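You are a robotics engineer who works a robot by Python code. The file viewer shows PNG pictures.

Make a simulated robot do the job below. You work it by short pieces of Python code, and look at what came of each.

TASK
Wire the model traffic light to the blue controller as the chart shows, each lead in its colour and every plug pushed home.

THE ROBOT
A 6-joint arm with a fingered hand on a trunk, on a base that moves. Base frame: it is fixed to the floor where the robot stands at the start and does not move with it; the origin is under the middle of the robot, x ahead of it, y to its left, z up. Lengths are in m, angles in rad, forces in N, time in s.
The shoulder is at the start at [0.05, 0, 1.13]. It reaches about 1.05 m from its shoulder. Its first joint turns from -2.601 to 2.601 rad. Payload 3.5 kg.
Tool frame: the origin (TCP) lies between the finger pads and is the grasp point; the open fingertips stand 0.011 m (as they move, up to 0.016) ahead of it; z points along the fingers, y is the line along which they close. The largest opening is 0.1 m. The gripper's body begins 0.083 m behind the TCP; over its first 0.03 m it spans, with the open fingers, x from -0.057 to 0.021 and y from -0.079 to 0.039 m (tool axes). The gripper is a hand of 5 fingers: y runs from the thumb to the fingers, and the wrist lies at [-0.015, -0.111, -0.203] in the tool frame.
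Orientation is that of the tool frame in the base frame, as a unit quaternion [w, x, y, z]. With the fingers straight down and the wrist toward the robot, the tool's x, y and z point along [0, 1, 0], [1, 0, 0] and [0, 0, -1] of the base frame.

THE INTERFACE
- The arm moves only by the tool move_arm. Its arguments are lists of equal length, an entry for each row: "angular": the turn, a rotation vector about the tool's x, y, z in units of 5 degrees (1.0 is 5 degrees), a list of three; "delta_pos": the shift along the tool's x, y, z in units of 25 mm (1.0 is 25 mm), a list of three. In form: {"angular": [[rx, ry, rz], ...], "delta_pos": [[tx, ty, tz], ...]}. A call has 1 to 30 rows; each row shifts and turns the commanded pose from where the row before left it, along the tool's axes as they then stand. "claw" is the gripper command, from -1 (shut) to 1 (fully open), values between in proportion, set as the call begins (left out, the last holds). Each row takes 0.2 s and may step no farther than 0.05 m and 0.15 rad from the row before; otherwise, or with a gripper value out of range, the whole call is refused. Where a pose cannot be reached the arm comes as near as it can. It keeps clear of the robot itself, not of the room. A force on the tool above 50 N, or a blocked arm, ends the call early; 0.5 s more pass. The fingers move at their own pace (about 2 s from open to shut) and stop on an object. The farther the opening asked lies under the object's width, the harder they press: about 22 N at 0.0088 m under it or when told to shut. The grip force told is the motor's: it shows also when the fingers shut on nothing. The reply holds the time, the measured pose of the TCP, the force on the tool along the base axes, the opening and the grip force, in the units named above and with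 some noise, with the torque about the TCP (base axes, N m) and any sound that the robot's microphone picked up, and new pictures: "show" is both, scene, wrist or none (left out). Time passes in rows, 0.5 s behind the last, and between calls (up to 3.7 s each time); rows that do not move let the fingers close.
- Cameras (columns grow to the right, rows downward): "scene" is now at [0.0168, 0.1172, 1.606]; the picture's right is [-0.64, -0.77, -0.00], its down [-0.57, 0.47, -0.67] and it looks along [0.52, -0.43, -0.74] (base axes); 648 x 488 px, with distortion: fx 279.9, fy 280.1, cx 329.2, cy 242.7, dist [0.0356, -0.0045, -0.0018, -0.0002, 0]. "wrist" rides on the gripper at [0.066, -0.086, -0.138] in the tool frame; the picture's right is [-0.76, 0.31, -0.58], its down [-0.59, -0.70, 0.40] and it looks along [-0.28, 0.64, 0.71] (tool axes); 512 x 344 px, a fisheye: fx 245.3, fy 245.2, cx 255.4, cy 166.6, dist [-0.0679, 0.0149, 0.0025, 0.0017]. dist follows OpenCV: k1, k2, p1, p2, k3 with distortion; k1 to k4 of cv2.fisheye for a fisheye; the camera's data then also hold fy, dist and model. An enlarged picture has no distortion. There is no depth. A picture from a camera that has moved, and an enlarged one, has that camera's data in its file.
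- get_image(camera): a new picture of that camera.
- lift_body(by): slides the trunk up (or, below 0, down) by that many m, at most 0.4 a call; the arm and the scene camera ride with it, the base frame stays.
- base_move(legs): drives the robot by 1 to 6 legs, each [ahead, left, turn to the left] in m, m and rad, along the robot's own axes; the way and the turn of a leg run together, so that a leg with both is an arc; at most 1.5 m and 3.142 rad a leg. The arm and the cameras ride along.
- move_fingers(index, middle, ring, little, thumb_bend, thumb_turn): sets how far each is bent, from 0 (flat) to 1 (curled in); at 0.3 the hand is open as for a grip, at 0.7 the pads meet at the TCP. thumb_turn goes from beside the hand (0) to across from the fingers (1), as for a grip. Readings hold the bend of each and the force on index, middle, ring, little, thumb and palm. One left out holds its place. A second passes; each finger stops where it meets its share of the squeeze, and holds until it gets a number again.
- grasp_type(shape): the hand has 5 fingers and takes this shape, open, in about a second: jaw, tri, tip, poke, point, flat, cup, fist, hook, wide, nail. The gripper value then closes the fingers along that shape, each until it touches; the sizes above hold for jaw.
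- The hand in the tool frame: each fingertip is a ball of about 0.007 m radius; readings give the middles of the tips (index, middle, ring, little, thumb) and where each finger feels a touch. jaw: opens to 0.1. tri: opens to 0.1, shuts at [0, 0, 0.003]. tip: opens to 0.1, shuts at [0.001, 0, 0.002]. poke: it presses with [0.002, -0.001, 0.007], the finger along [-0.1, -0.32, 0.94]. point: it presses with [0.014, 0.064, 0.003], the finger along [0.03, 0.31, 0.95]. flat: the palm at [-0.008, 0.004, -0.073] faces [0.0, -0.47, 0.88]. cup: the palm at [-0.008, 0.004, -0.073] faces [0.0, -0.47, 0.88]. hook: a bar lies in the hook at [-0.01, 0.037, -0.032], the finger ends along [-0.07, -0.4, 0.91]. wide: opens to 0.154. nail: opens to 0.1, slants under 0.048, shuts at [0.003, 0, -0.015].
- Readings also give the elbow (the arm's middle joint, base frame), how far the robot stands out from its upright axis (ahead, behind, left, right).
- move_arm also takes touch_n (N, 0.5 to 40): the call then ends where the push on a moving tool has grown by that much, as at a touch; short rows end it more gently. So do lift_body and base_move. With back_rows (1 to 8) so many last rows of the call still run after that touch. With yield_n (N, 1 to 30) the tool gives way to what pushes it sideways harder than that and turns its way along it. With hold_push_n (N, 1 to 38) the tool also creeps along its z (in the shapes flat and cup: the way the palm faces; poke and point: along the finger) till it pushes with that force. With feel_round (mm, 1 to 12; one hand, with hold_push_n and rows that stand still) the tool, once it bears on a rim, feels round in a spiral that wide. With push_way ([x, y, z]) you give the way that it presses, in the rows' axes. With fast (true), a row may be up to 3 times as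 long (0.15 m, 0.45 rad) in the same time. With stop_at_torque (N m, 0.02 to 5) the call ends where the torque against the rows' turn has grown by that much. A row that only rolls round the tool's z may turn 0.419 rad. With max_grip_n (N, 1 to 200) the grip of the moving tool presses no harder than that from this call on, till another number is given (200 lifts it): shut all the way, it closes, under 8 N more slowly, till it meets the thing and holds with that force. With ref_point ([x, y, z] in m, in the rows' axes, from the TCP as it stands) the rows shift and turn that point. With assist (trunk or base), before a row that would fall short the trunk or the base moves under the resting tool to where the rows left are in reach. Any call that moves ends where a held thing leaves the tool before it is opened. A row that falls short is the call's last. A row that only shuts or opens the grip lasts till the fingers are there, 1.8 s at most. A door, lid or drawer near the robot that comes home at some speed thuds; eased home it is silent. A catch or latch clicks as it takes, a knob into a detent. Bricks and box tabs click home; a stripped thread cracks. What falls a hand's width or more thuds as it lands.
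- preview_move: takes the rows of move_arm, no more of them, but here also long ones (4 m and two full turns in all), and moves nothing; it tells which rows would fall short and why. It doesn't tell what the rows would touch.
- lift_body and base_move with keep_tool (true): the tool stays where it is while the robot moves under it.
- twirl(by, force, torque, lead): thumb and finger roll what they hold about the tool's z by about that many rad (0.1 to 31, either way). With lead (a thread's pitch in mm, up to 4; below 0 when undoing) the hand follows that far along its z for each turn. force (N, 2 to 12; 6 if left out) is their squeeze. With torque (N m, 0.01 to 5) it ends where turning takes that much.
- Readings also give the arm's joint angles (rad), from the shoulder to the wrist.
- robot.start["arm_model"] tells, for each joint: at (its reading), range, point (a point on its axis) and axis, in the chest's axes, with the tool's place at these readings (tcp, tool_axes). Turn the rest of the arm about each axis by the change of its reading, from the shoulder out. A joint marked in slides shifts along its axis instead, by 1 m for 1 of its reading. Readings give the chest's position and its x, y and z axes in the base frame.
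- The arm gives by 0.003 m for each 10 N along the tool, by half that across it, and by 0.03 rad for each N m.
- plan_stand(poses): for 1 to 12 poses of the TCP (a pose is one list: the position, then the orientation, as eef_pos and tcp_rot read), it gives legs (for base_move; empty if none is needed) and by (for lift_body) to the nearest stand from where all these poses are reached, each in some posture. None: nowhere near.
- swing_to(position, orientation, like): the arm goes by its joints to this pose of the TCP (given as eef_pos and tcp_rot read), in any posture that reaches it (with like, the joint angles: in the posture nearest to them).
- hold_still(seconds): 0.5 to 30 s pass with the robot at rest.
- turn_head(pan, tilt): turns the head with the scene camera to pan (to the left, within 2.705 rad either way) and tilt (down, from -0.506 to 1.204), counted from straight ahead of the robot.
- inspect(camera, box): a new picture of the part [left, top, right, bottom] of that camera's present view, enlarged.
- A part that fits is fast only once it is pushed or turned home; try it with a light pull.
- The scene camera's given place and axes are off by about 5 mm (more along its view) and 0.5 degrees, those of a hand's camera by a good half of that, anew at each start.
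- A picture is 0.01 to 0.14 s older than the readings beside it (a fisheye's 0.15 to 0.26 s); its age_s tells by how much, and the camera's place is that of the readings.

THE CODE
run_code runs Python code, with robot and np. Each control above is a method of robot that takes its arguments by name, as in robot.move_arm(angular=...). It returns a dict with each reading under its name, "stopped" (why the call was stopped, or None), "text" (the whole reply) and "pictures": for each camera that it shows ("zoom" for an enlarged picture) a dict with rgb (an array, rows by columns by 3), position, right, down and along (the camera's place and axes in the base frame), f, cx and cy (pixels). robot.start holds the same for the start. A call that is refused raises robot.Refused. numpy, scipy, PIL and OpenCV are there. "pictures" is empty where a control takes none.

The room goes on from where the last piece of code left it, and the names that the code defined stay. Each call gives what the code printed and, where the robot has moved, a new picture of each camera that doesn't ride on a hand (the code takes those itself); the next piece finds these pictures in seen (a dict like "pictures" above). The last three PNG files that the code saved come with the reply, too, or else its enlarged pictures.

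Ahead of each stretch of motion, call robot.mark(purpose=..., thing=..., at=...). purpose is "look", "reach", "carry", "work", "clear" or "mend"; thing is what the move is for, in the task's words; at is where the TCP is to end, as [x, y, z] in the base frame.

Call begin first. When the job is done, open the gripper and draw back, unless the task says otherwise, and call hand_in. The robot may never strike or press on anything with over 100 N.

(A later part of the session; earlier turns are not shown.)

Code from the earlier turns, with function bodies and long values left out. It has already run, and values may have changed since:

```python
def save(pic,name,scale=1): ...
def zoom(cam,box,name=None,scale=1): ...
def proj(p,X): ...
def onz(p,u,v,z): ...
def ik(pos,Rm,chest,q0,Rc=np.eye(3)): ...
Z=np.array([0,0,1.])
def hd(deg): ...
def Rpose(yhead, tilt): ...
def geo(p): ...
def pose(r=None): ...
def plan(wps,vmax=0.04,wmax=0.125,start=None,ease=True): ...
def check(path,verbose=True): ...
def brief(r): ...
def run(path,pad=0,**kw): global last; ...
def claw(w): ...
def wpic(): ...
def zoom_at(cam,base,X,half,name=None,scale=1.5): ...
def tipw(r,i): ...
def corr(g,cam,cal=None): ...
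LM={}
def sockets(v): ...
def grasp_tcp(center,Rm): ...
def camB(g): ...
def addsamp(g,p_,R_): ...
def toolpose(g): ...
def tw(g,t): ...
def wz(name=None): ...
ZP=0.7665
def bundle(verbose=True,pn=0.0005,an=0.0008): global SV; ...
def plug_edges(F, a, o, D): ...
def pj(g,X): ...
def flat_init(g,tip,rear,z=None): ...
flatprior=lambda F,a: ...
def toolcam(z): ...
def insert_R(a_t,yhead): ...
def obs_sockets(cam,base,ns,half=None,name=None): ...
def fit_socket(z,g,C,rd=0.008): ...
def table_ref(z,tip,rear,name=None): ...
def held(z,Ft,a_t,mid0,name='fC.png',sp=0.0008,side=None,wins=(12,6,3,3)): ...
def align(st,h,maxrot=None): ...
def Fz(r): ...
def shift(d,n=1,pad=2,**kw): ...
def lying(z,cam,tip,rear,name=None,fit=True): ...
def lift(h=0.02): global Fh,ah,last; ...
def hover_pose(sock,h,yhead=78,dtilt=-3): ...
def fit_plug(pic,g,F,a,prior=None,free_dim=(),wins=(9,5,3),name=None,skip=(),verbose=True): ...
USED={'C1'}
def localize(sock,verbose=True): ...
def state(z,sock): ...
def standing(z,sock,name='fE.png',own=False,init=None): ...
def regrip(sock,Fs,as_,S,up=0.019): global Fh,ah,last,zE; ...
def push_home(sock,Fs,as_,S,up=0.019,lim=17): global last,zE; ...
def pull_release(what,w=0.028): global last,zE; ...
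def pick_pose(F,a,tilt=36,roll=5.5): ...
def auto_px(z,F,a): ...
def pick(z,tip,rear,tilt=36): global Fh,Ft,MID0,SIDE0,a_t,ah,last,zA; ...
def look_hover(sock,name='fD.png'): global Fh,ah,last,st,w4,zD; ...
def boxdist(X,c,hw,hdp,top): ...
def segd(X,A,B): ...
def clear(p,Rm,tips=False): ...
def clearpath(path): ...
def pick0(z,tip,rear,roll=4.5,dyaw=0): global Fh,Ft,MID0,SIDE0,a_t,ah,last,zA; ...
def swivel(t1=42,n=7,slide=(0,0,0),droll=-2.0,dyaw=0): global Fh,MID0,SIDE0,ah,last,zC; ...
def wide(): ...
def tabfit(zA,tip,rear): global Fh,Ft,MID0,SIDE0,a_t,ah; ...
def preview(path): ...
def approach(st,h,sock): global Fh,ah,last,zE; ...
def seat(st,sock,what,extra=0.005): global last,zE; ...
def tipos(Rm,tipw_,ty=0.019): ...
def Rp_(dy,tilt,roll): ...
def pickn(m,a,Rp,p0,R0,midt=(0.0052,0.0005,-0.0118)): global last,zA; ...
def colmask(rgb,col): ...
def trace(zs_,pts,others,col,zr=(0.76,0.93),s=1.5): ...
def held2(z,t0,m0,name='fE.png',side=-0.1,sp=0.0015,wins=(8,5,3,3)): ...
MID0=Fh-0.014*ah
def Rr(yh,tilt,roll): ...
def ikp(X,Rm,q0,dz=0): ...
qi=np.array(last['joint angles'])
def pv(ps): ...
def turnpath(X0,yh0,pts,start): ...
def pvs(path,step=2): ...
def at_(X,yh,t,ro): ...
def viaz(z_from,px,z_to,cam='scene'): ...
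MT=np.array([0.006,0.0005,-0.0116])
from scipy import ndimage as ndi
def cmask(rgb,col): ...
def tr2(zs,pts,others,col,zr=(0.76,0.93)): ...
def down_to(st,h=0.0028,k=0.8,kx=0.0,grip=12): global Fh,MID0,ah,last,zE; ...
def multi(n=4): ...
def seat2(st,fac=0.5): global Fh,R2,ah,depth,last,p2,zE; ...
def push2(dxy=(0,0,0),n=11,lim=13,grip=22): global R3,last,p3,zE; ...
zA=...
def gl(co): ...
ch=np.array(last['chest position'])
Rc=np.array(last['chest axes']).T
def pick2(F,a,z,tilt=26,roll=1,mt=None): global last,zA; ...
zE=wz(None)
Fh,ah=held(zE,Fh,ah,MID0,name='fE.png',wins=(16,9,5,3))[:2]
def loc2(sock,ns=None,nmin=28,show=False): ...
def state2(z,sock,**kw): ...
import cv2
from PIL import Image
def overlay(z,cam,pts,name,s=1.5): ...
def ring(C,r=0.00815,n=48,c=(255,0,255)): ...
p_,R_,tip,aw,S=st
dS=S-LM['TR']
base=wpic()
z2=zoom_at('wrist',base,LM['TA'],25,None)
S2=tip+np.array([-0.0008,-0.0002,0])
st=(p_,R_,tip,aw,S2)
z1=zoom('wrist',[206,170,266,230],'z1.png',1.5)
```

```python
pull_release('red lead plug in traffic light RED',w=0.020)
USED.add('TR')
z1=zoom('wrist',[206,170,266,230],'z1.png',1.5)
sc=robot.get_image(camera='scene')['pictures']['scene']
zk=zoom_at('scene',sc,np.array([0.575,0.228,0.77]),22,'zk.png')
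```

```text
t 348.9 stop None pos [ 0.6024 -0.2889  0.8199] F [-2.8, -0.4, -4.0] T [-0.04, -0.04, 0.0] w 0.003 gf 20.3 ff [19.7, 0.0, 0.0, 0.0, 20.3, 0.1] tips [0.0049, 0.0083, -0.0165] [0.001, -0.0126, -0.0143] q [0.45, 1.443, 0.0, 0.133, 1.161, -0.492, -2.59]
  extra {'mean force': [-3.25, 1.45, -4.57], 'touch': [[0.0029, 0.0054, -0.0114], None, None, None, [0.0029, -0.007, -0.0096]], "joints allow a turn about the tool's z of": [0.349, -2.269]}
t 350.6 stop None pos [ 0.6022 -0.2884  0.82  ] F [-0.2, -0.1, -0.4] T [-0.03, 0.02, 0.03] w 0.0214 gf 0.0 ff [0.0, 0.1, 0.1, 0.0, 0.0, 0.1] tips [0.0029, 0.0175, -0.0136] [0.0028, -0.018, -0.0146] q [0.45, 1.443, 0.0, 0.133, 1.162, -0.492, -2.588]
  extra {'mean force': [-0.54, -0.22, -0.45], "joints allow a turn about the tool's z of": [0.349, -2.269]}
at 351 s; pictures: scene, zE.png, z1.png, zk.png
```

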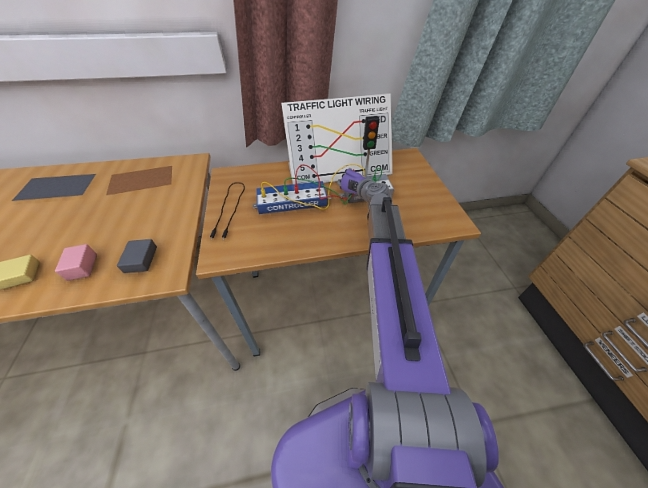

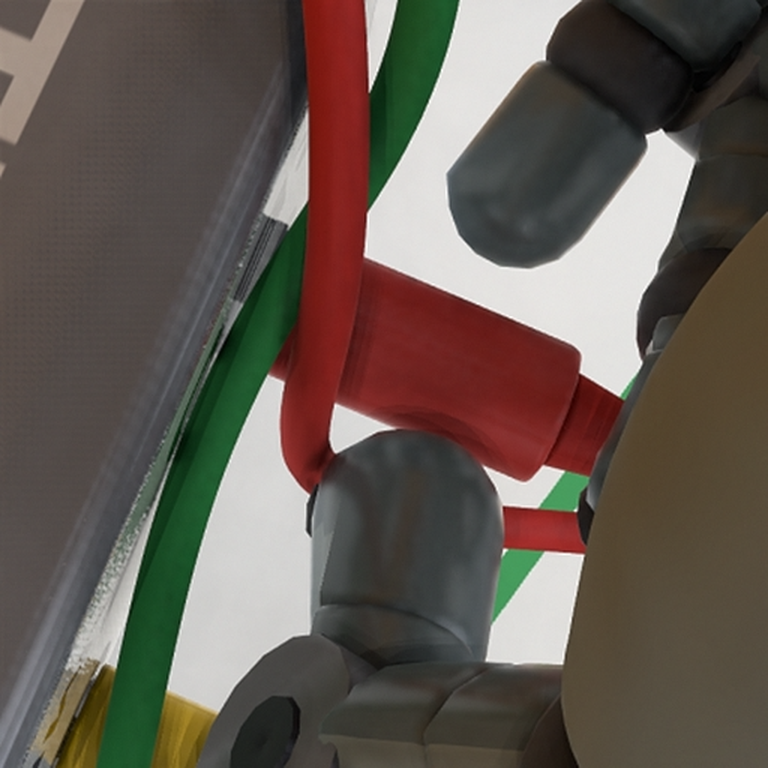

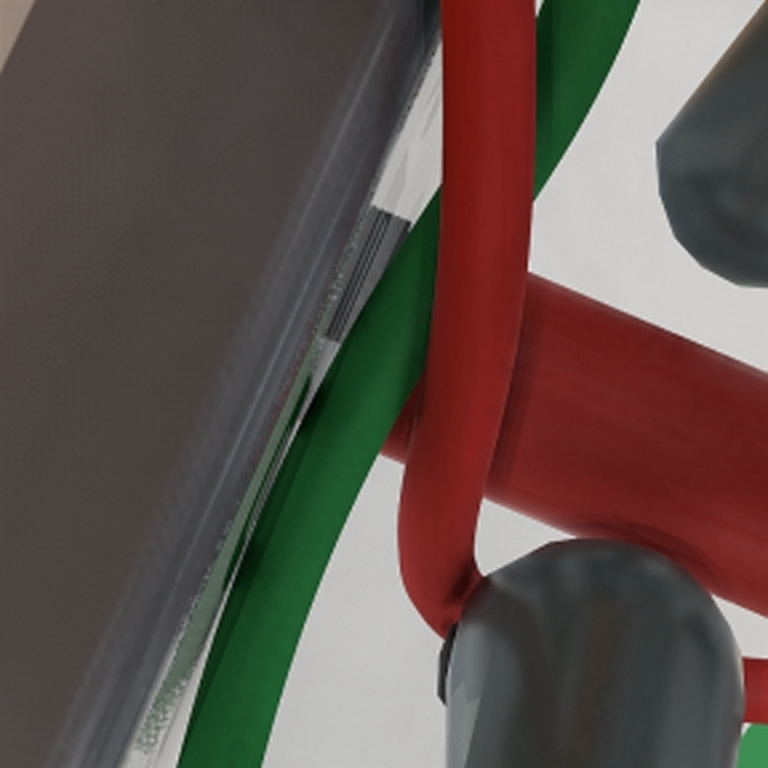

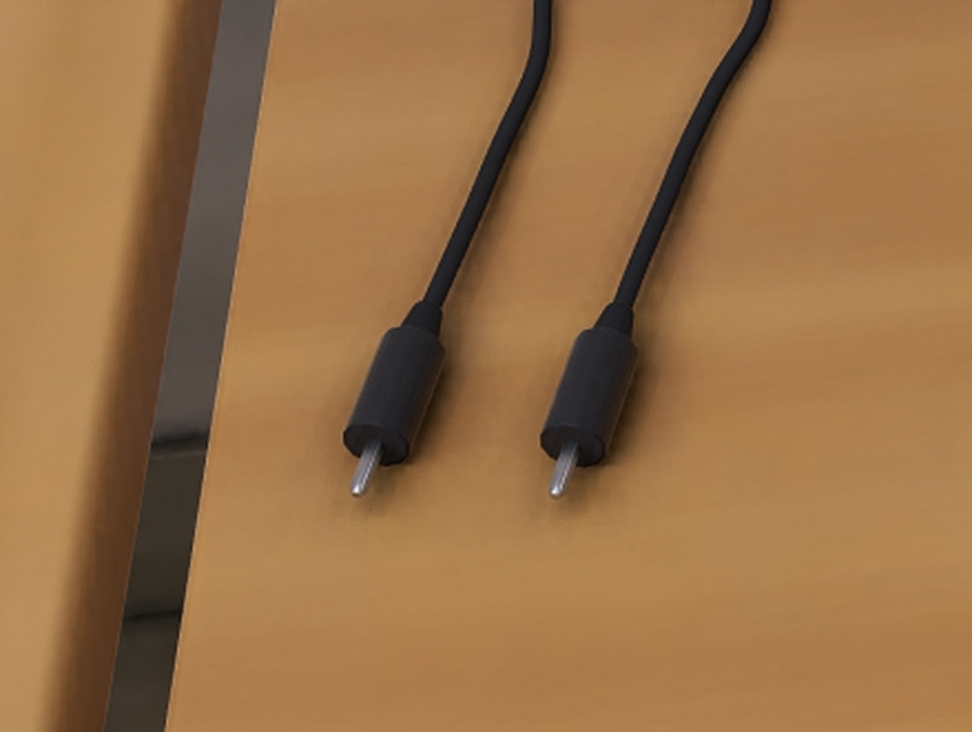

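```python
S=loc2('TR',ns=['TC']); dS=S-LM['TR']
base=wpic()
for n in ('TR','TA','TG'):
    z=zoom_at('wrist',base,LM[n]+Z*0.016,28,None)
    pts=[]
    for h_,c in ((0.0,(255,0,255)),(0.0278,(0,255,255))): pts+=ring(LM[n]+dS+Z*h_,0.0065,c=c)
    overlay(z,'wrist',pts,'h%s.png'%n)
```

```text
loc [] [0. 0. 0.] [0. 0. 0.]
at 351 s; pictures: hTR.png, hTA.png, hTG.png
```

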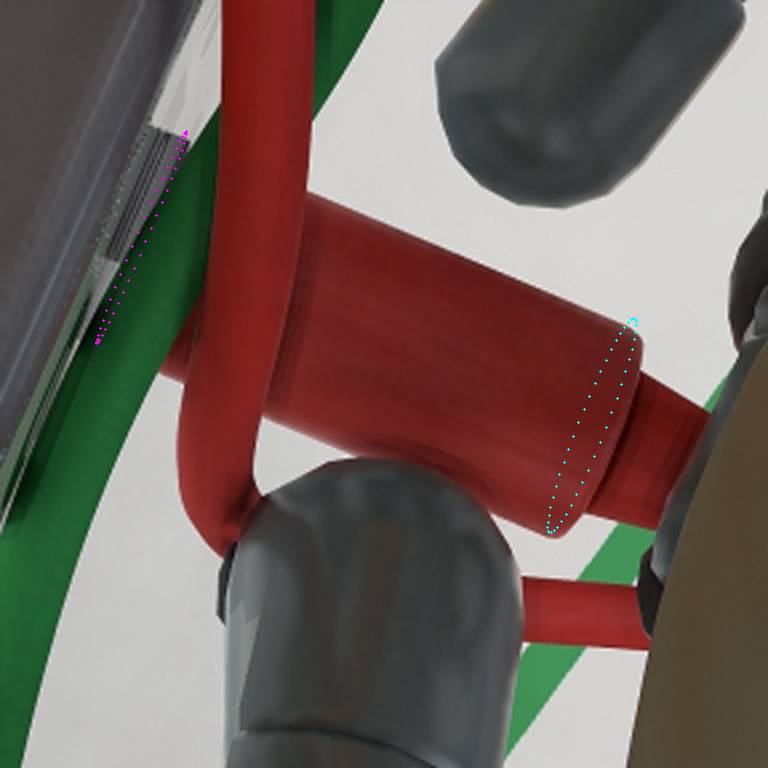

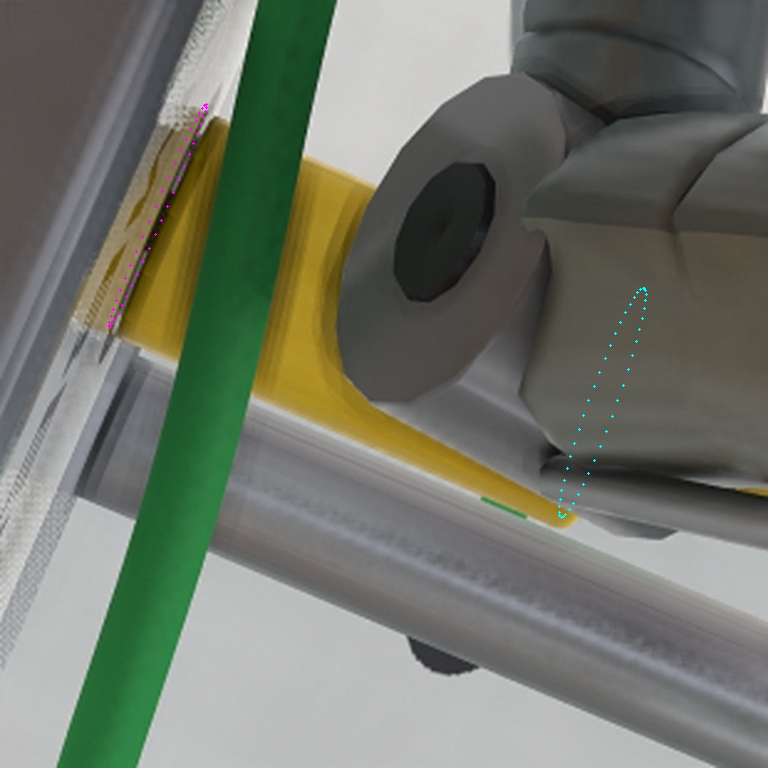

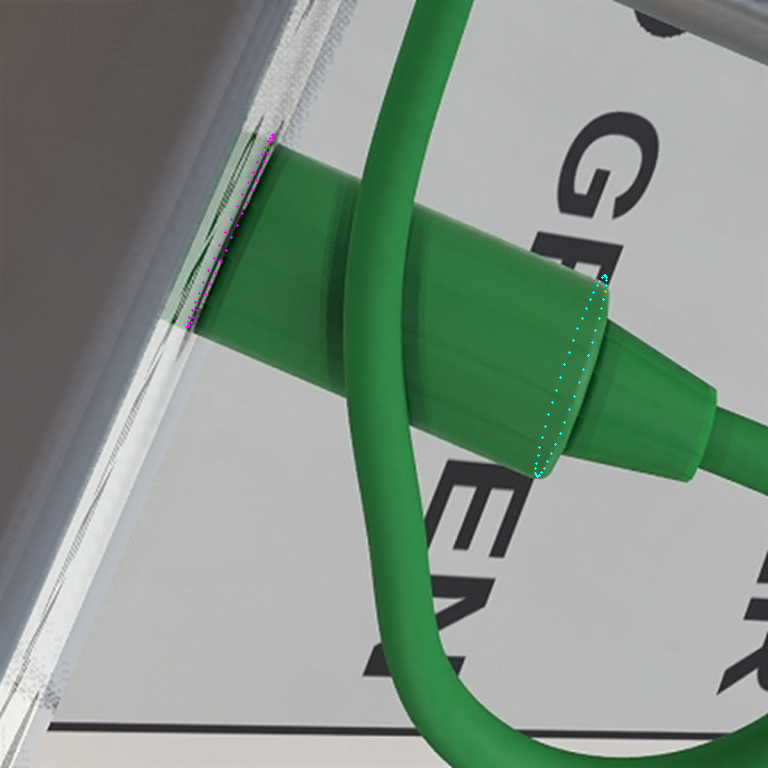

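```python
FK1,aK1=lying(zk,'scene',(357,493),(414,345),name='fA.png')[:2]
FK2,aK2=lying(zk,'scene',(556,495),(608,347),name='fB.png')[:2]
yhK=np.degrees(np.arctan2(aK2[1],aK2[0]))-90
Rp=Rr(yhK,26,1); pp=FK2-0.014*aK2-Rp@MT
p0,R0=pose()
wa=[(p0-0.018*R0[:,2]+Z*0.004,R0),(p0-0.075*R0[:,2]+Z*0.02,Rpose(53,-63))]
wb=[at_((0.495,-0.10,0.885),58,-35,0),at_((0.52,0.10,0.86),63,5,0),(pp+Z*0.05-aK2*-0.005,Rp),(pp+Z*0.024,Rp)]
pa=plan(wa,vmax=0.025); pb=plan(wb,start=wa[-1],wmax=0.13)
ok,Q=check(pa+pb[1:]); clearpath(pa[2:]+pb[1:]); pvs(pa+pb[1:]+[(pp,Rp)]); print(Q[-1].round(2))
```

```text
fit n 70 of 73 rms 0.78
lying mid [0.5814 0.2459 0.7665] yaw 156.0
fit n 71 of 73 rms 0.79
lying mid [0.5657 0.2094 0.7665] yaw 156.1
rows 20 min [-0.09  1.44  0.    0.05  0.52 -1.57 -2.59] max [ 0.45  1.71  0.    0.3   1.16 -0.49 -0.91] maxstep [0.05 0.04 0.   0.04 0.13 0.11 0.2 ]
clear {}
every row is in reach

[-0.09  1.53  0.    0.3   0.76 -1.56 -0.93]
at 351 s; pictures: scene, fA.png, fB.png
```

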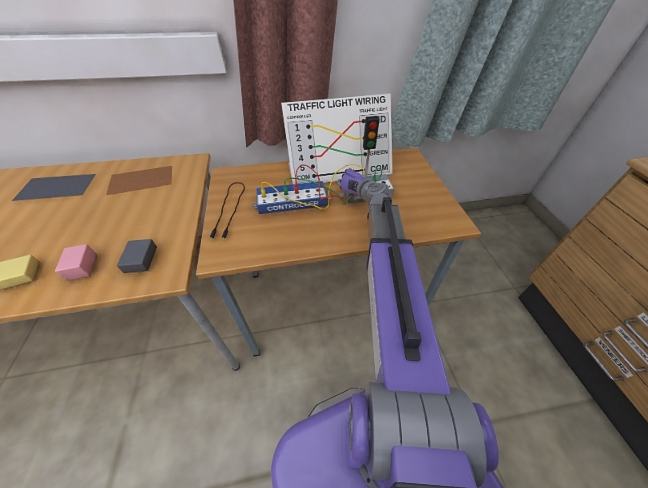

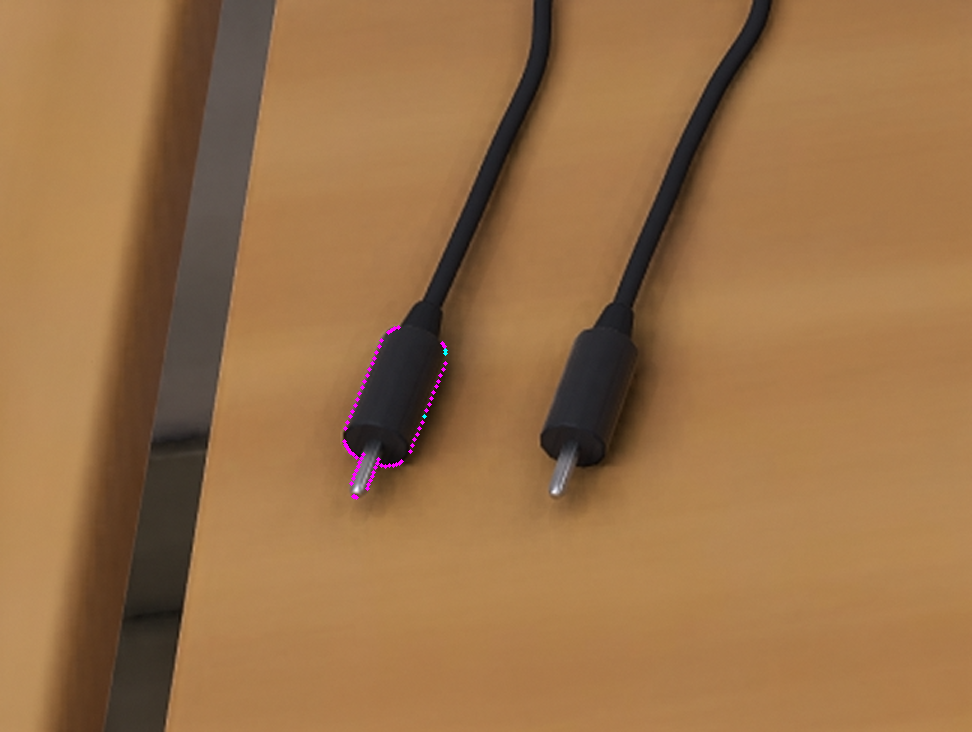

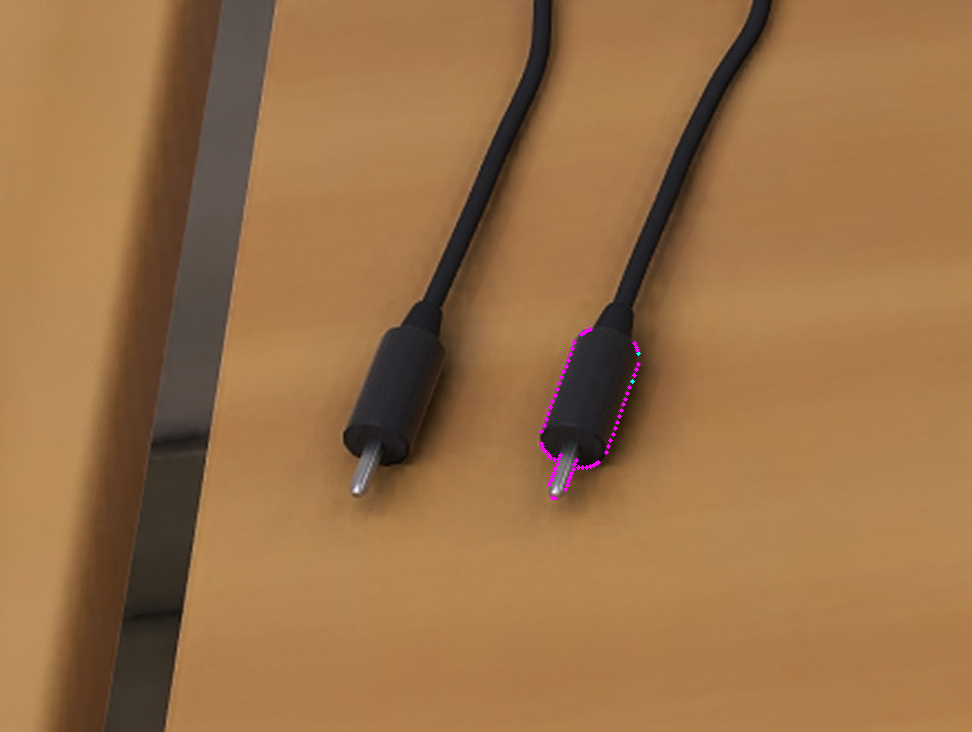

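```python
robot.mark(purpose='clear',thing='red lead plug in traffic light RED',at=wa[-1][0].tolist())
r=run(pa,touch_n=3.5)
w=wpic(); save(w,'w.png',1.5)
sc=robot.get_image(camera='scene')['pictures']['scene']
z3=zoom_at('scene',sc,np.array([0.57,-0.27,0.82]),40,'z3.png')
```

```text
t 354.5 stop None pos [ 0.5479 -0.2464  0.8697] F [-0.1, -0.5, 0.5] T [-0.01, 0.0, 0.03] w 0.0208 gf 0.0 ff [0.0, 0.0, 0.0, 0.1, 0.0, 0.0] tips [0.0029, 0.0175, -0.0136] [0.0028, -0.018, -0.0146] q [0.431, 1.546, 0.0, 0.07, 0.902, -0.585, -2.274]
  extra {"joints allow a turn about the tool's z of": [0.524, -2.094]}
at 354 s; pictures: scene, w.png, z3.png
```

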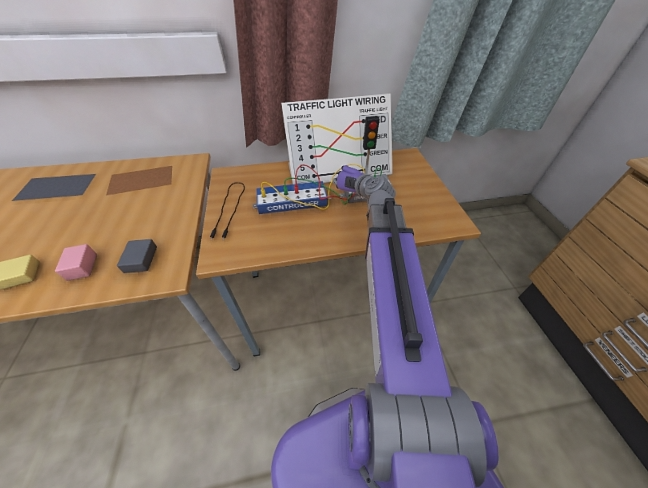

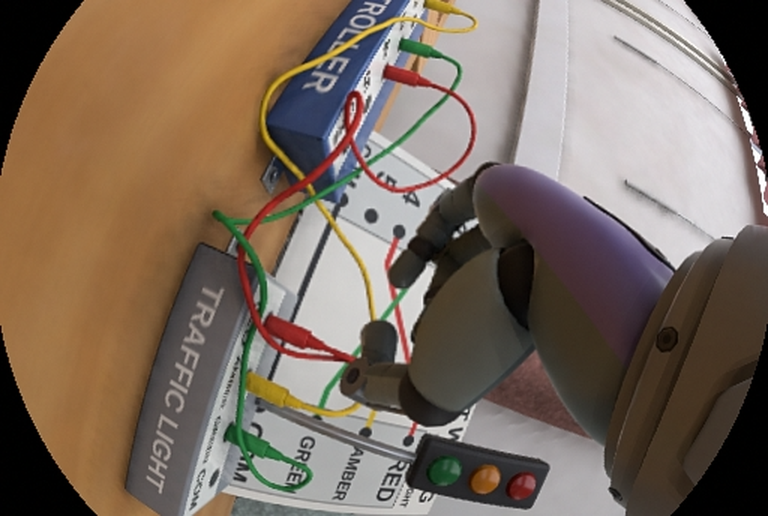

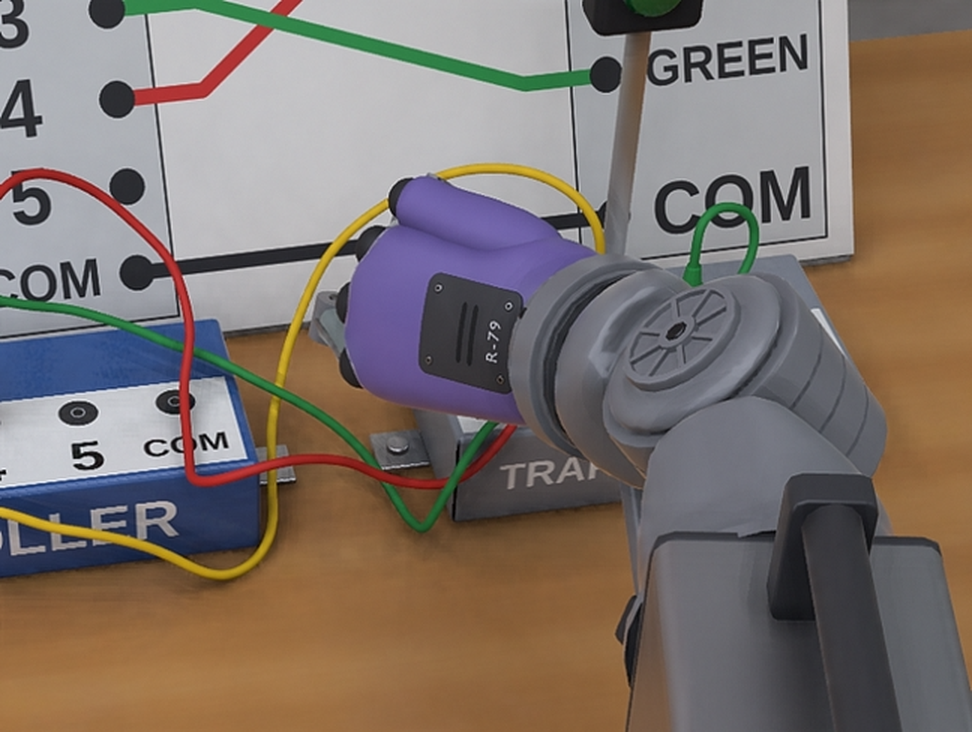

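```python
def tr3(zs,pts,others,col,ref,zr=(0.76,0.94)):
    gs=corr(geo(zs),'scene')
    DT=[(corr(geo(o),c_),ndi.distance_transform_edt(~cmask(o['rgb'],col))) for o,c_ in others]
    for (u,v) in pts:
        zz=np.arange(zr[0],zr[1],0.001); X=np.array([onz(gs,u/1.5,v/1.5,z_) for z_ in zz]); cost=np.zeros(len(zz))
        for g_,D_ in DT:
            uv=np.array([proj(g_,x)[0] for x in X]); cost+=ndi.map_coordinates(D_,[uv[:,1],uv[:,0]],order=1,cval=30)
        m_=cost<cost.min()+0.6; lab,n_=ndi.label(m_)
        c=[X[lab==i+1].mean(0) for i in range(n_)]
        print((u,v),round(cost.min(),1),'behind/left/above mm',[np.round(1000*np.array([(x-LM[ref])@hd(-12),(x-LM[ref])@hd(78),x[2]-LM[ref][2]])).tolist() for x in c])
wX=w
tr3(z3,[(60,176),(130,215),(178,275),(187,340),(184,400),(188,450),(205,481),(270,464),(340,460),(420,484)],[(w,'wrist')],'r','CC')
tr3(z3,[(60,313),(130,332),(200,355),(260,381),(330,422)],[(w,'wrist')],'g','CC')
robot.mark(purpose='reach',thing='black lead plug for traffic light COM',at=pp.tolist())
r=run(pb,claw=claw(0.022))
last=robot.hold_still(seconds=0.5); brief(last)
zw=wz('zw.png')
sc=robot.get_image(camera='scene')['pictures']['scene']
z4=zoom_at('scene',sc,np.array([0.58,-0.26,0.82]),48,'z4.png')
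```

```text
(60, 176) 0.0 behind/left/above mm [[94.0, 32.0, 50.0], [82.0, 33.0, 57.0], [67.0, 34.0, 67.0]]
(130, 215) 2.0 behind/left/above mm [[58.0, 8.0, 51.0], [54.0, 8.0, 54.0], [49.0, 9.0, 57.0], [36.0, 10.0, 66.0]]
(178, 275) 0.0 behind/left/above mm [[28.0, -7.0, 41.0], [-23.0, 0.0, 77.0]]
(187, 340) 0.0 behind/left/above mm [[14.0, -8.0, 19.0], [-65.0, 4.0, 78.0]]
(184, 400) 0.0 behind/left/above mm [[27.0, -8.0, -21.0], [-8.0, -3.0, 6.0], [-80.0, 8.0, 63.0]]
(188, 450) 0.0 behind/left/above mm [[-34.0, 0.0, 2.0], [-43.0, 2.0, 9.0], [-82.0, 7.0, 41.0]]
(205, 481) 0.0 behind/left/above mm [[-59.0, -3.0, 6.0], [-66.0, -1.0, 12.0], [-89.0, 2.0, 31.0]]
(270, 464) 0.0 behind/left/above mm [[-69.0, -27.0, 18.0], [-112.0, -19.0, 54.0]]
(340, 460) 0.0 behind/left/above mm [[-37.0, -61.0, -10.0], [-88.0, -50.0, 32.0]]
(420, 484) 0.0 behind/left/above mm [[-54.0, -91.0, -13.0], [-124.0, -72.0, 46.0]]
(60, 313) 0.0 behind/left/above mm [[21.0, 42.0, 34.0]]
(130, 332) 0.0 behind/left/above mm [[23.0, 14.0, 19.0]]
(200, 355) 0.0 behind/left/above mm [[50.0, -19.0, -16.0]]
(260, 381) 0.0 behind/left/above mm [[56.0, -46.0, -38.0], [52.0, -45.0, -35.0], [36.0, -42.0, -23.0], [21.0, -39.0, -11.0], [13.0, -38.0, -5.0]]
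(330, 422) 0.0 behind/left/above mm [[-19.0, -61.0, -5.0], [-33.0, -58.0, 7.0], [-38.0, -57.0, 11.0]]
t 358.4 stop None pos [0.5676 0.2085 0.7791] F [0.4, -0.4, 0.2] T [-0.03, -0.01, -0.02] w 0.0222 gf 0.0 ff [0.0, 0.0, 0.0, 0.0, 0.1, 0.0] tips [0.0029, 0.0175, -0.0136] [0.0024, -0.0194, -0.0154] q [-0.087, 1.531, 0.0, 0.298, 0.754, -1.56, -0.929]
  extra {"joints allow a turn about the tool's z of": [2.443, -0.175]}
t 358.9 stop None pos [0.5676 0.2084 0.7791] F [-0.3, -0.4, -0.2] T [-0.01, -0.02, 0.02] w 0.0222 gf 0.0 ff [0.1, 0.0, 0.1, 0.0, 0.0, 0.1] tips [0.0029, 0.0175, -0.0136] [0.0024, -0.0194, -0.0154] q [-0.087, 1.531, 0.0, 0.298, 0.754, -1.56, -0.929]
  extra {'mean force': [0.21, -0.35, 0.01]}
at 359 s; pictures: scene, zw.png, z4.png
```

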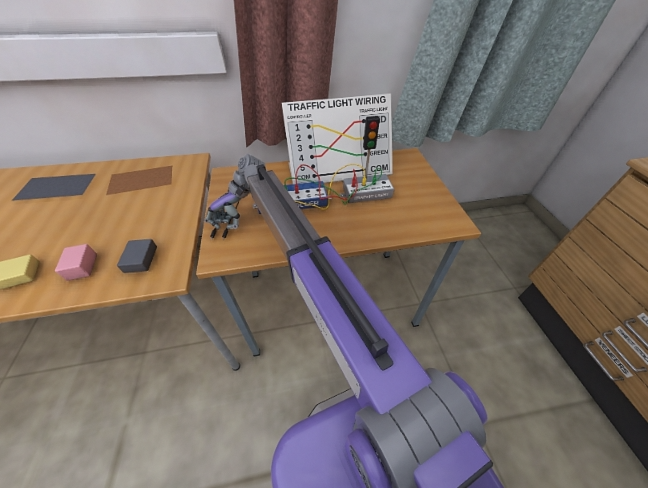

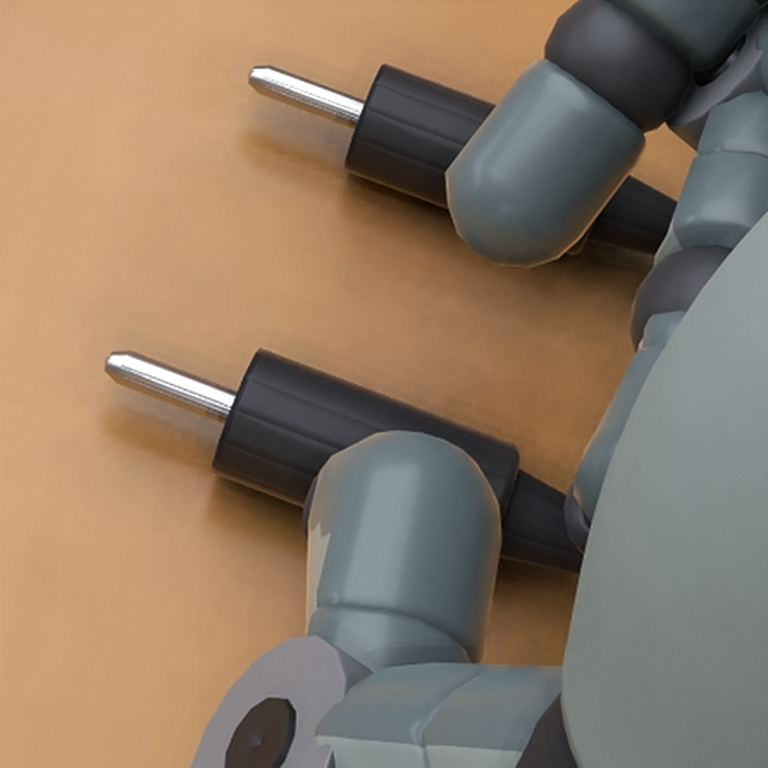

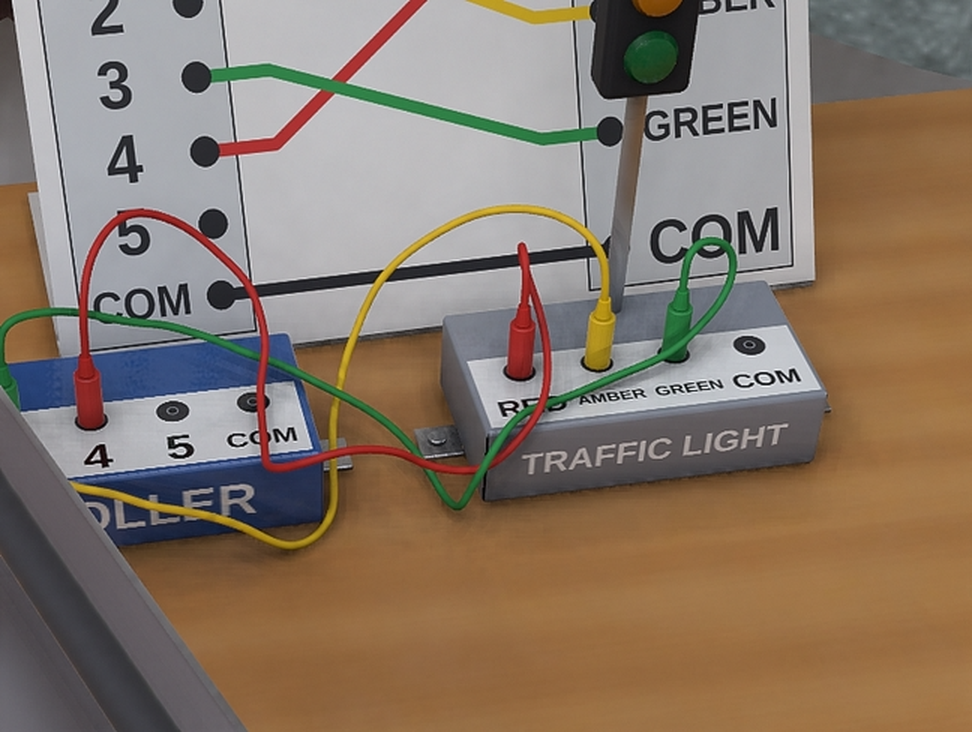

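```python
g=corr(geo(zw),'wrist')
Tp=onz(g,107/1.5,363/1.5,ZP); Fr=onz(g,237/1.5,409/1.5,ZP); print(Tp,Fr,FK2,aK2,np.linalg.norm(Tp-Fr))
F2,a2,_=fit_plug(zw,g,Tp-0.014*aK2,aK2,flatprior,name='fC.png',wins=(5,3,2)); print(F2,a2)
```

```text
[0.5397 0.2201 0.7665] [0.5525 0.215  0.7665] [0.5529 0.215  0.7665] [-0.9144  0.4048 -0.0001] 0.013784909760239536
fit n 52 of 73 rms 0.46
[0.5523 0.2149 0.7665] [-0.9201  0.3917 -0.0003]
at 359 s; pictures: fC.png
```

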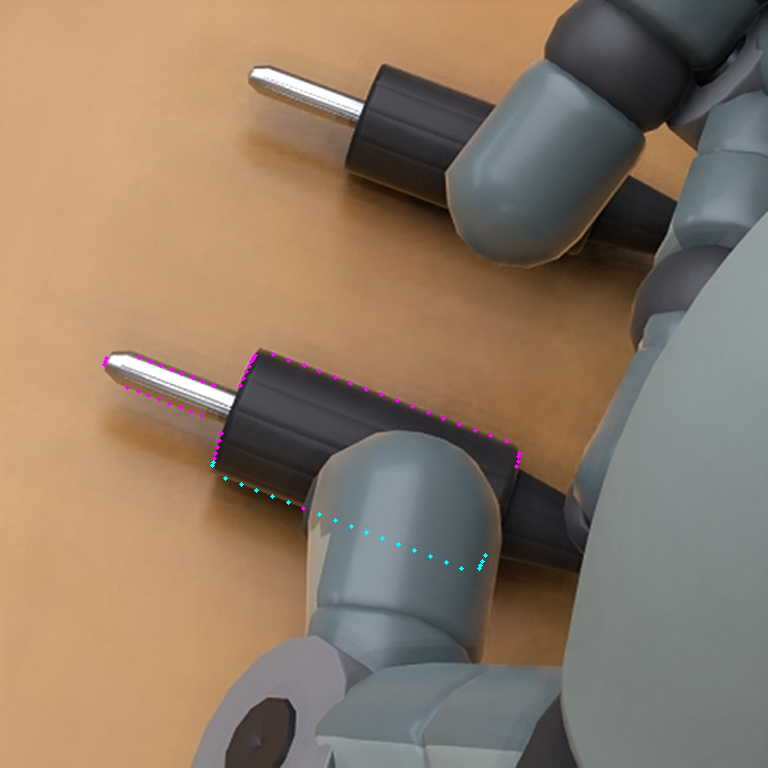

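```python
FK2,aK2=F2,(a2+aK2)/np.linalg.norm(a2+aK2)
print(pick2(FK2,aK2,zw,tilt=26.5,roll=0.5))
```

```text
corr [ -0.662   -0.4383 -26.2162] {'table': (0.0026, 5)}
rows 5 min [-0.09  1.5   0.    0.3   0.76 -1.56 -0.96] max [-0.08  1.53  0.    0.3   0.77 -1.55 -0.93] maxstep [0.   0.01 0.   0.   0.01 0.01 0.01]
every row is in reach

t 360.6 stop None pos [0.5658 0.207  0.7552] F [-0.7, -0.9, -0.6] T [0.01, -0.02, -0.02] w 0.0222 gf 0.1 ff [0.1, 0.1, 0.1, 0.0, 0.0, 0.0] tips [0.0029, 0.0175, -0.0136] [0.0024, -0.0194, -0.0154] q [-0.084, 1.497, 0.0, 0.3, 0.766, -1.545, -0.951]
  extra {"joints allow a turn about the tool's z of": [2.443, -0.175]}
t 361.8 stop None pos [0.567  0.2094 0.755 ] F [0.7, 0.0, 3.9] T [0.04, -0.06, 0.0] w 0.0222 gf 0.1 ff [3.7, 0.0, 0.0, 0.1, 0.1, 0.1] tips [0.0029, 0.0179, -0.0148] [0.0024, -0.0194, -0.0154] q [-0.084, 1.496, 0.0, 0.3, 0.768, -1.541, -0.955]
  extra {'mean force': [-0.03, 0.36, 2.06], 'touch': [[-0.0015, 0.0157, -0.0073], None, None, None, None], "joints allow a turn about the tool's z of": [2.443, -0.175]}
t 364.4 stop None pos [0.5656 0.2071 0.7525] F [0.3, -0.3, 3.4] T [0.0, -0.01, 0.01] w 0.0078 gf 4.9 ff [5.9, 0.0, 0.0, 0.0, 6.9, 0.0] tips [0.004, 0.0117, -0.0156] [0.003, -0.0123, -0.0161] q [-0.082, 1.494, 0.0, 0.3, 0.766, -1.541, -0.955]
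  extra {'mean force': [0.32, -0.4, 2.6], 'touch': [[0.002, 0.0072, -0.0137], None, None, None, [0.0036, -0.0073, -0.0129]], "joints allow a turn about the tool's z of": [2.443, -0.175]}
True
at 364 s; pictures: scene, zA.png
```

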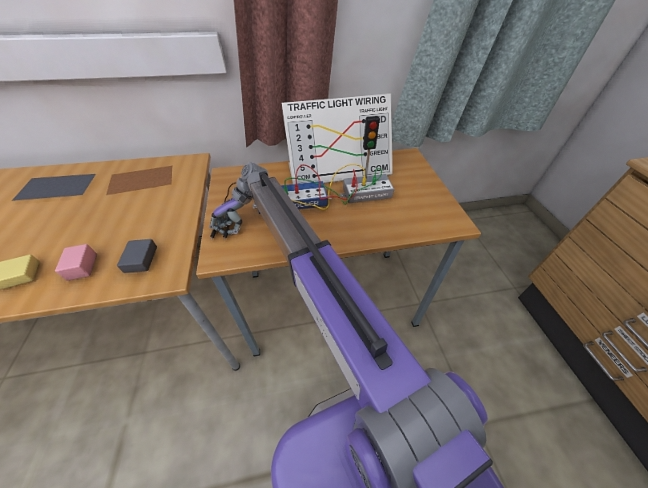

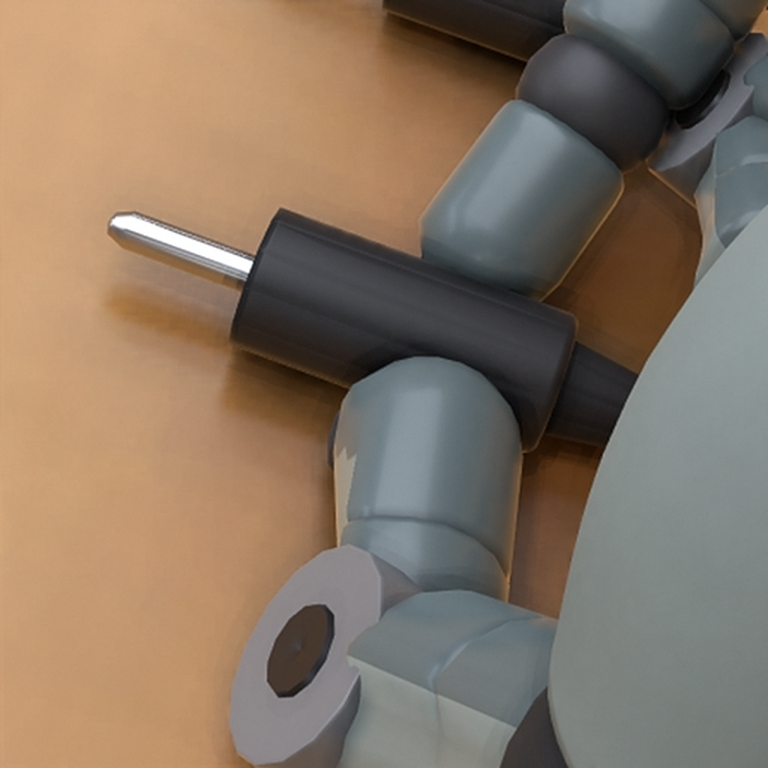

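```python
tabfit(zA,(108,226),(556,381))
for yh in (76,80,84):
  for dt in (-4,-8):
    ph_,Ri=hover_pose('TC',-0.014,yh,dt)
    print(yh,dt,ik(ph_,Ri,ch,qi,Rc).round(2),clear(ph_,Ri),Ri[:,2].round(2),Ri[:,1].round(2))
ph_,Ri=hover_pose('TC',0.016,82,-4)
p_,R_=toolpose(zA)
wps=[(p_+np.array([-0.008,0.002,0.02]),R_),at_((0.50,0.17,0.81),66,0,0),at_((0.475,0.04,0.83),70,-40,0),at_((0.455,-0.18,0.838),76,-60,0),at_((0.47,-0.35,0.848),80,-65,0),(ph_-hd(-8)*0.03+Z*0.003,Ri),(ph_,Ri)]
path=plan(wps,vmax=0.038,wmax=0.13,start=(p_,R_))
ok,Q=check(path); clearpath(path[3:]); pvs(path)
```

```text
fit n 51 of 73 rms 0.66
mid in tool [ 0.0069 -0.001  -0.0114] [ 0.8927 -0.0129  0.4505] [0.5504 0.2127 0.766 ] [-0.9197  0.3926 -0.0067]
76 -4 [ 0.72  1.46  0.    0.23  1.28 -1.15 -2.87] {'Tbox': (0.0114, 0), 'TG': (-0.0019, 4)} [ 0.9  -0.22 -0.39] [0.24 0.97 0.01]
76 -8 [ 0.72  1.44  0.    0.23  1.35 -1.14 -2.95] {'Tbox': (0.0113, 0), 'TG': (-0.0008, 4)} [ 0.92 -0.22 -0.32] [0.24 0.97 0.01]
80 -4 [ 0.73  1.46  0.    0.25  1.28 -1.23 -2.89] {'Tbox': (0.0114, 0), 'TG': (0.0003, 4)} [ 0.91 -0.15 -0.39] [0.17 0.98 0.01]
80 -8 [ 0.73  1.45  0.    0.24  1.35 -1.22 -2.97] {'Tbox': (0.0113, 0), 'TG': (0.0015, 4)} [ 0.93 -0.16 -0.32] [0.17 0.99 0.01]
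84 -4 [ 0.74  1.47  0.    0.26  1.28 -1.3  -2.91] {'Tbox': (0.0114, 0), 'TG': (0.0026, 4)} [ 0.92 -0.09 -0.39] [0.1  0.99 0.01]
84 -8 [ 0.74  1.45  0.    0.26  1.34 -1.29 -2.99] {'Tbox': (0.0113, 0), 'TG': (0.0039, 4)} [ 0.94 -0.09 -0.32] [0.1  0.99 0.01]
rows 25 min [-0.1   1.49  0.   -0.    0.52 -1.56 -2.86] max [ 0.78  1.6   0.    0.3   1.27 -0.84 -0.94] maxstep [0.08 0.03 0.   0.04 0.1  0.08 0.17]
clear {'TG': (0.0102, 1, 22)}
every row is in reach
at 364 s; pictures: scene, fA.png
```

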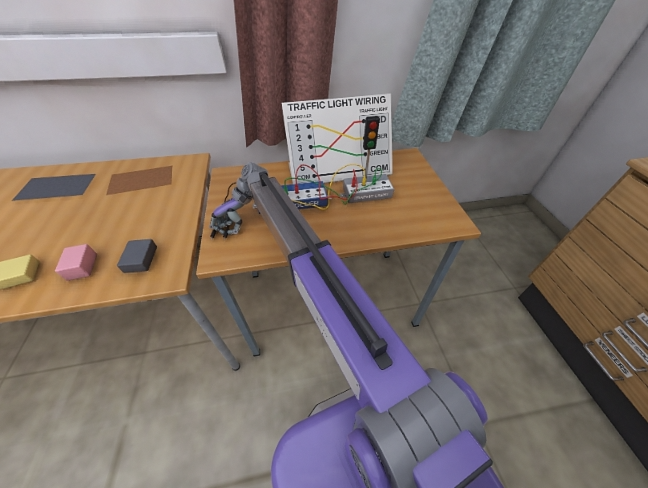

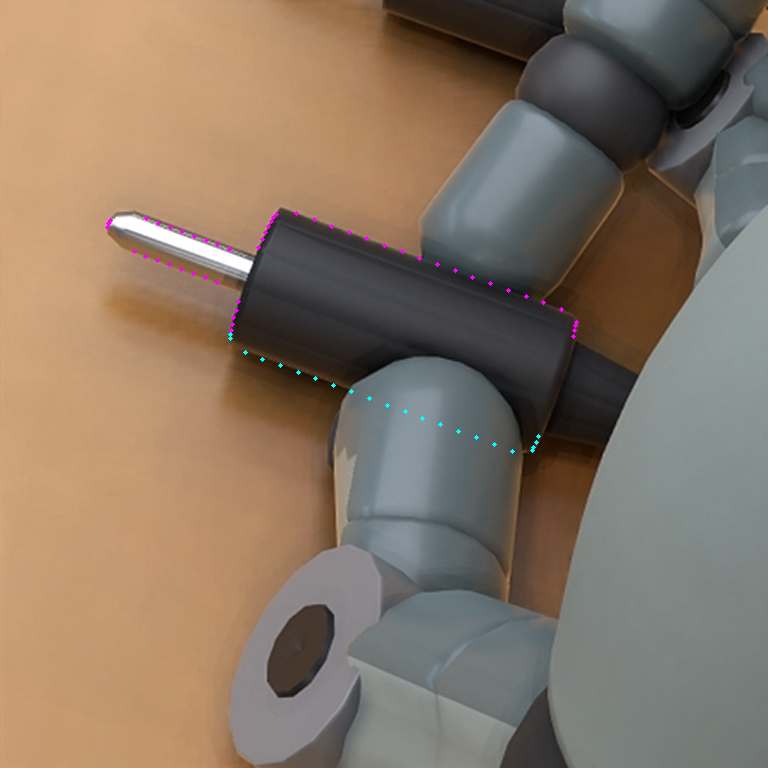

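```python
ph_,Ri=hover_pose('TC',0.016,86,-4)
wps=[(p_+np.array([-0.008,0.002,0.02]),R_),at_((0.51,0.17,0.81),66,2,0),at_((0.49,0.04,0.83),70,-38,0),at_((0.465,-0.18,0.838),77,-59,0),at_((0.475,-0.36,0.848),83,-65,0),(ph_-hd(-4)*0.03+Z*0.003,Ri),(ph_,Ri)]
path=plan(wps,vmax=0.034,wmax=0.13,start=(p_,R_))
ok,Q=check(path); clearpath(path[3:]); pvs(path)
if ok:
    robot.mark(purpose='carry',thing='black lead plug to traffic light COM',at=ph_.tolist())
    r=run(path,max_grip_n=12)
    last=robot.hold_still(seconds=0.5); brief(last)
    w=wpic(); save(w,'w.png',1.5)
    zE=wz(None)
    Fh,ah=held(zE,Fh,ah,MID0,name='fE.png',wins=(16,9,5,3))[:2]
    sc=robot.get_image(camera='scene')['pictures']['scene']
    z3=zoom_at('scene',sc,np.array([0.55,-0.12,0.80]),100,'z3.png')
```

```text
rows 26 min [-0.1   1.49  0.    0.02  0.53 -1.55 -2.89] max [ 0.78  1.6   0.    0.3   1.27 -0.87 -0.94] maxstep [0.07 0.03 0.   0.04 0.08 0.08 0.15]
clear {'TG': (0.0118, 0, 23)}
every row is in reach

t 370.1 stop None pos [ 0.585  -0.4017  0.8478] F [-0.1, -0.4, 0.3] T [0.03, -0.01, 0.01] w 0.0061 gf 6.1 ff [4.6, 0.0, 0.1, 0.0, 4.5, 0.0] tips [0.0042, 0.0102, -0.0153] [0.0031, -0.0113, -0.0147] q [0.735, 1.504, 0.0, 0.271, 1.271, -1.354, -2.878]
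  extra {'touch': [[0.0032, 0.0056, -0.013], None, None, None, [0.0037, -0.0066, -0.0118]], "joints allow a turn about the tool's z of": [2.269, -0.175]}
t 370.6 stop None pos [ 0.5851 -0.402   0.8482] F [1.3, 0.7, 1.0] T [0.01, -0.02, 0.02] w 0.0061 gf 5.5 ff [4.6, 0.0, 0.1, 0.0, 4.5, 0.0] tips [0.0042, 0.0102, -0.0153] [0.0031, -0.0113, -0.0147] q [0.735, 1.506, 0.0, 0.271, 1.272, -1.354, -2.878]
  extra {'mean force': [0.4, 0.03, -0.01], 'touch': [[0.0032, 0.0055, -0.0127], None, None, None, [0.004, -0.0056, -0.0117]]}
fit n 57 of 73 rms 1.05
held F [ 0.0203 -0.0014 -0.0052] tilt 20.9 side 0.5 tip [ 0.0334 -0.0013 -0.0002] mid [ 0.0072 -0.0016 -0.0102]
at 371 s; pictures: scene, w.png, fE.png, z3.png
```

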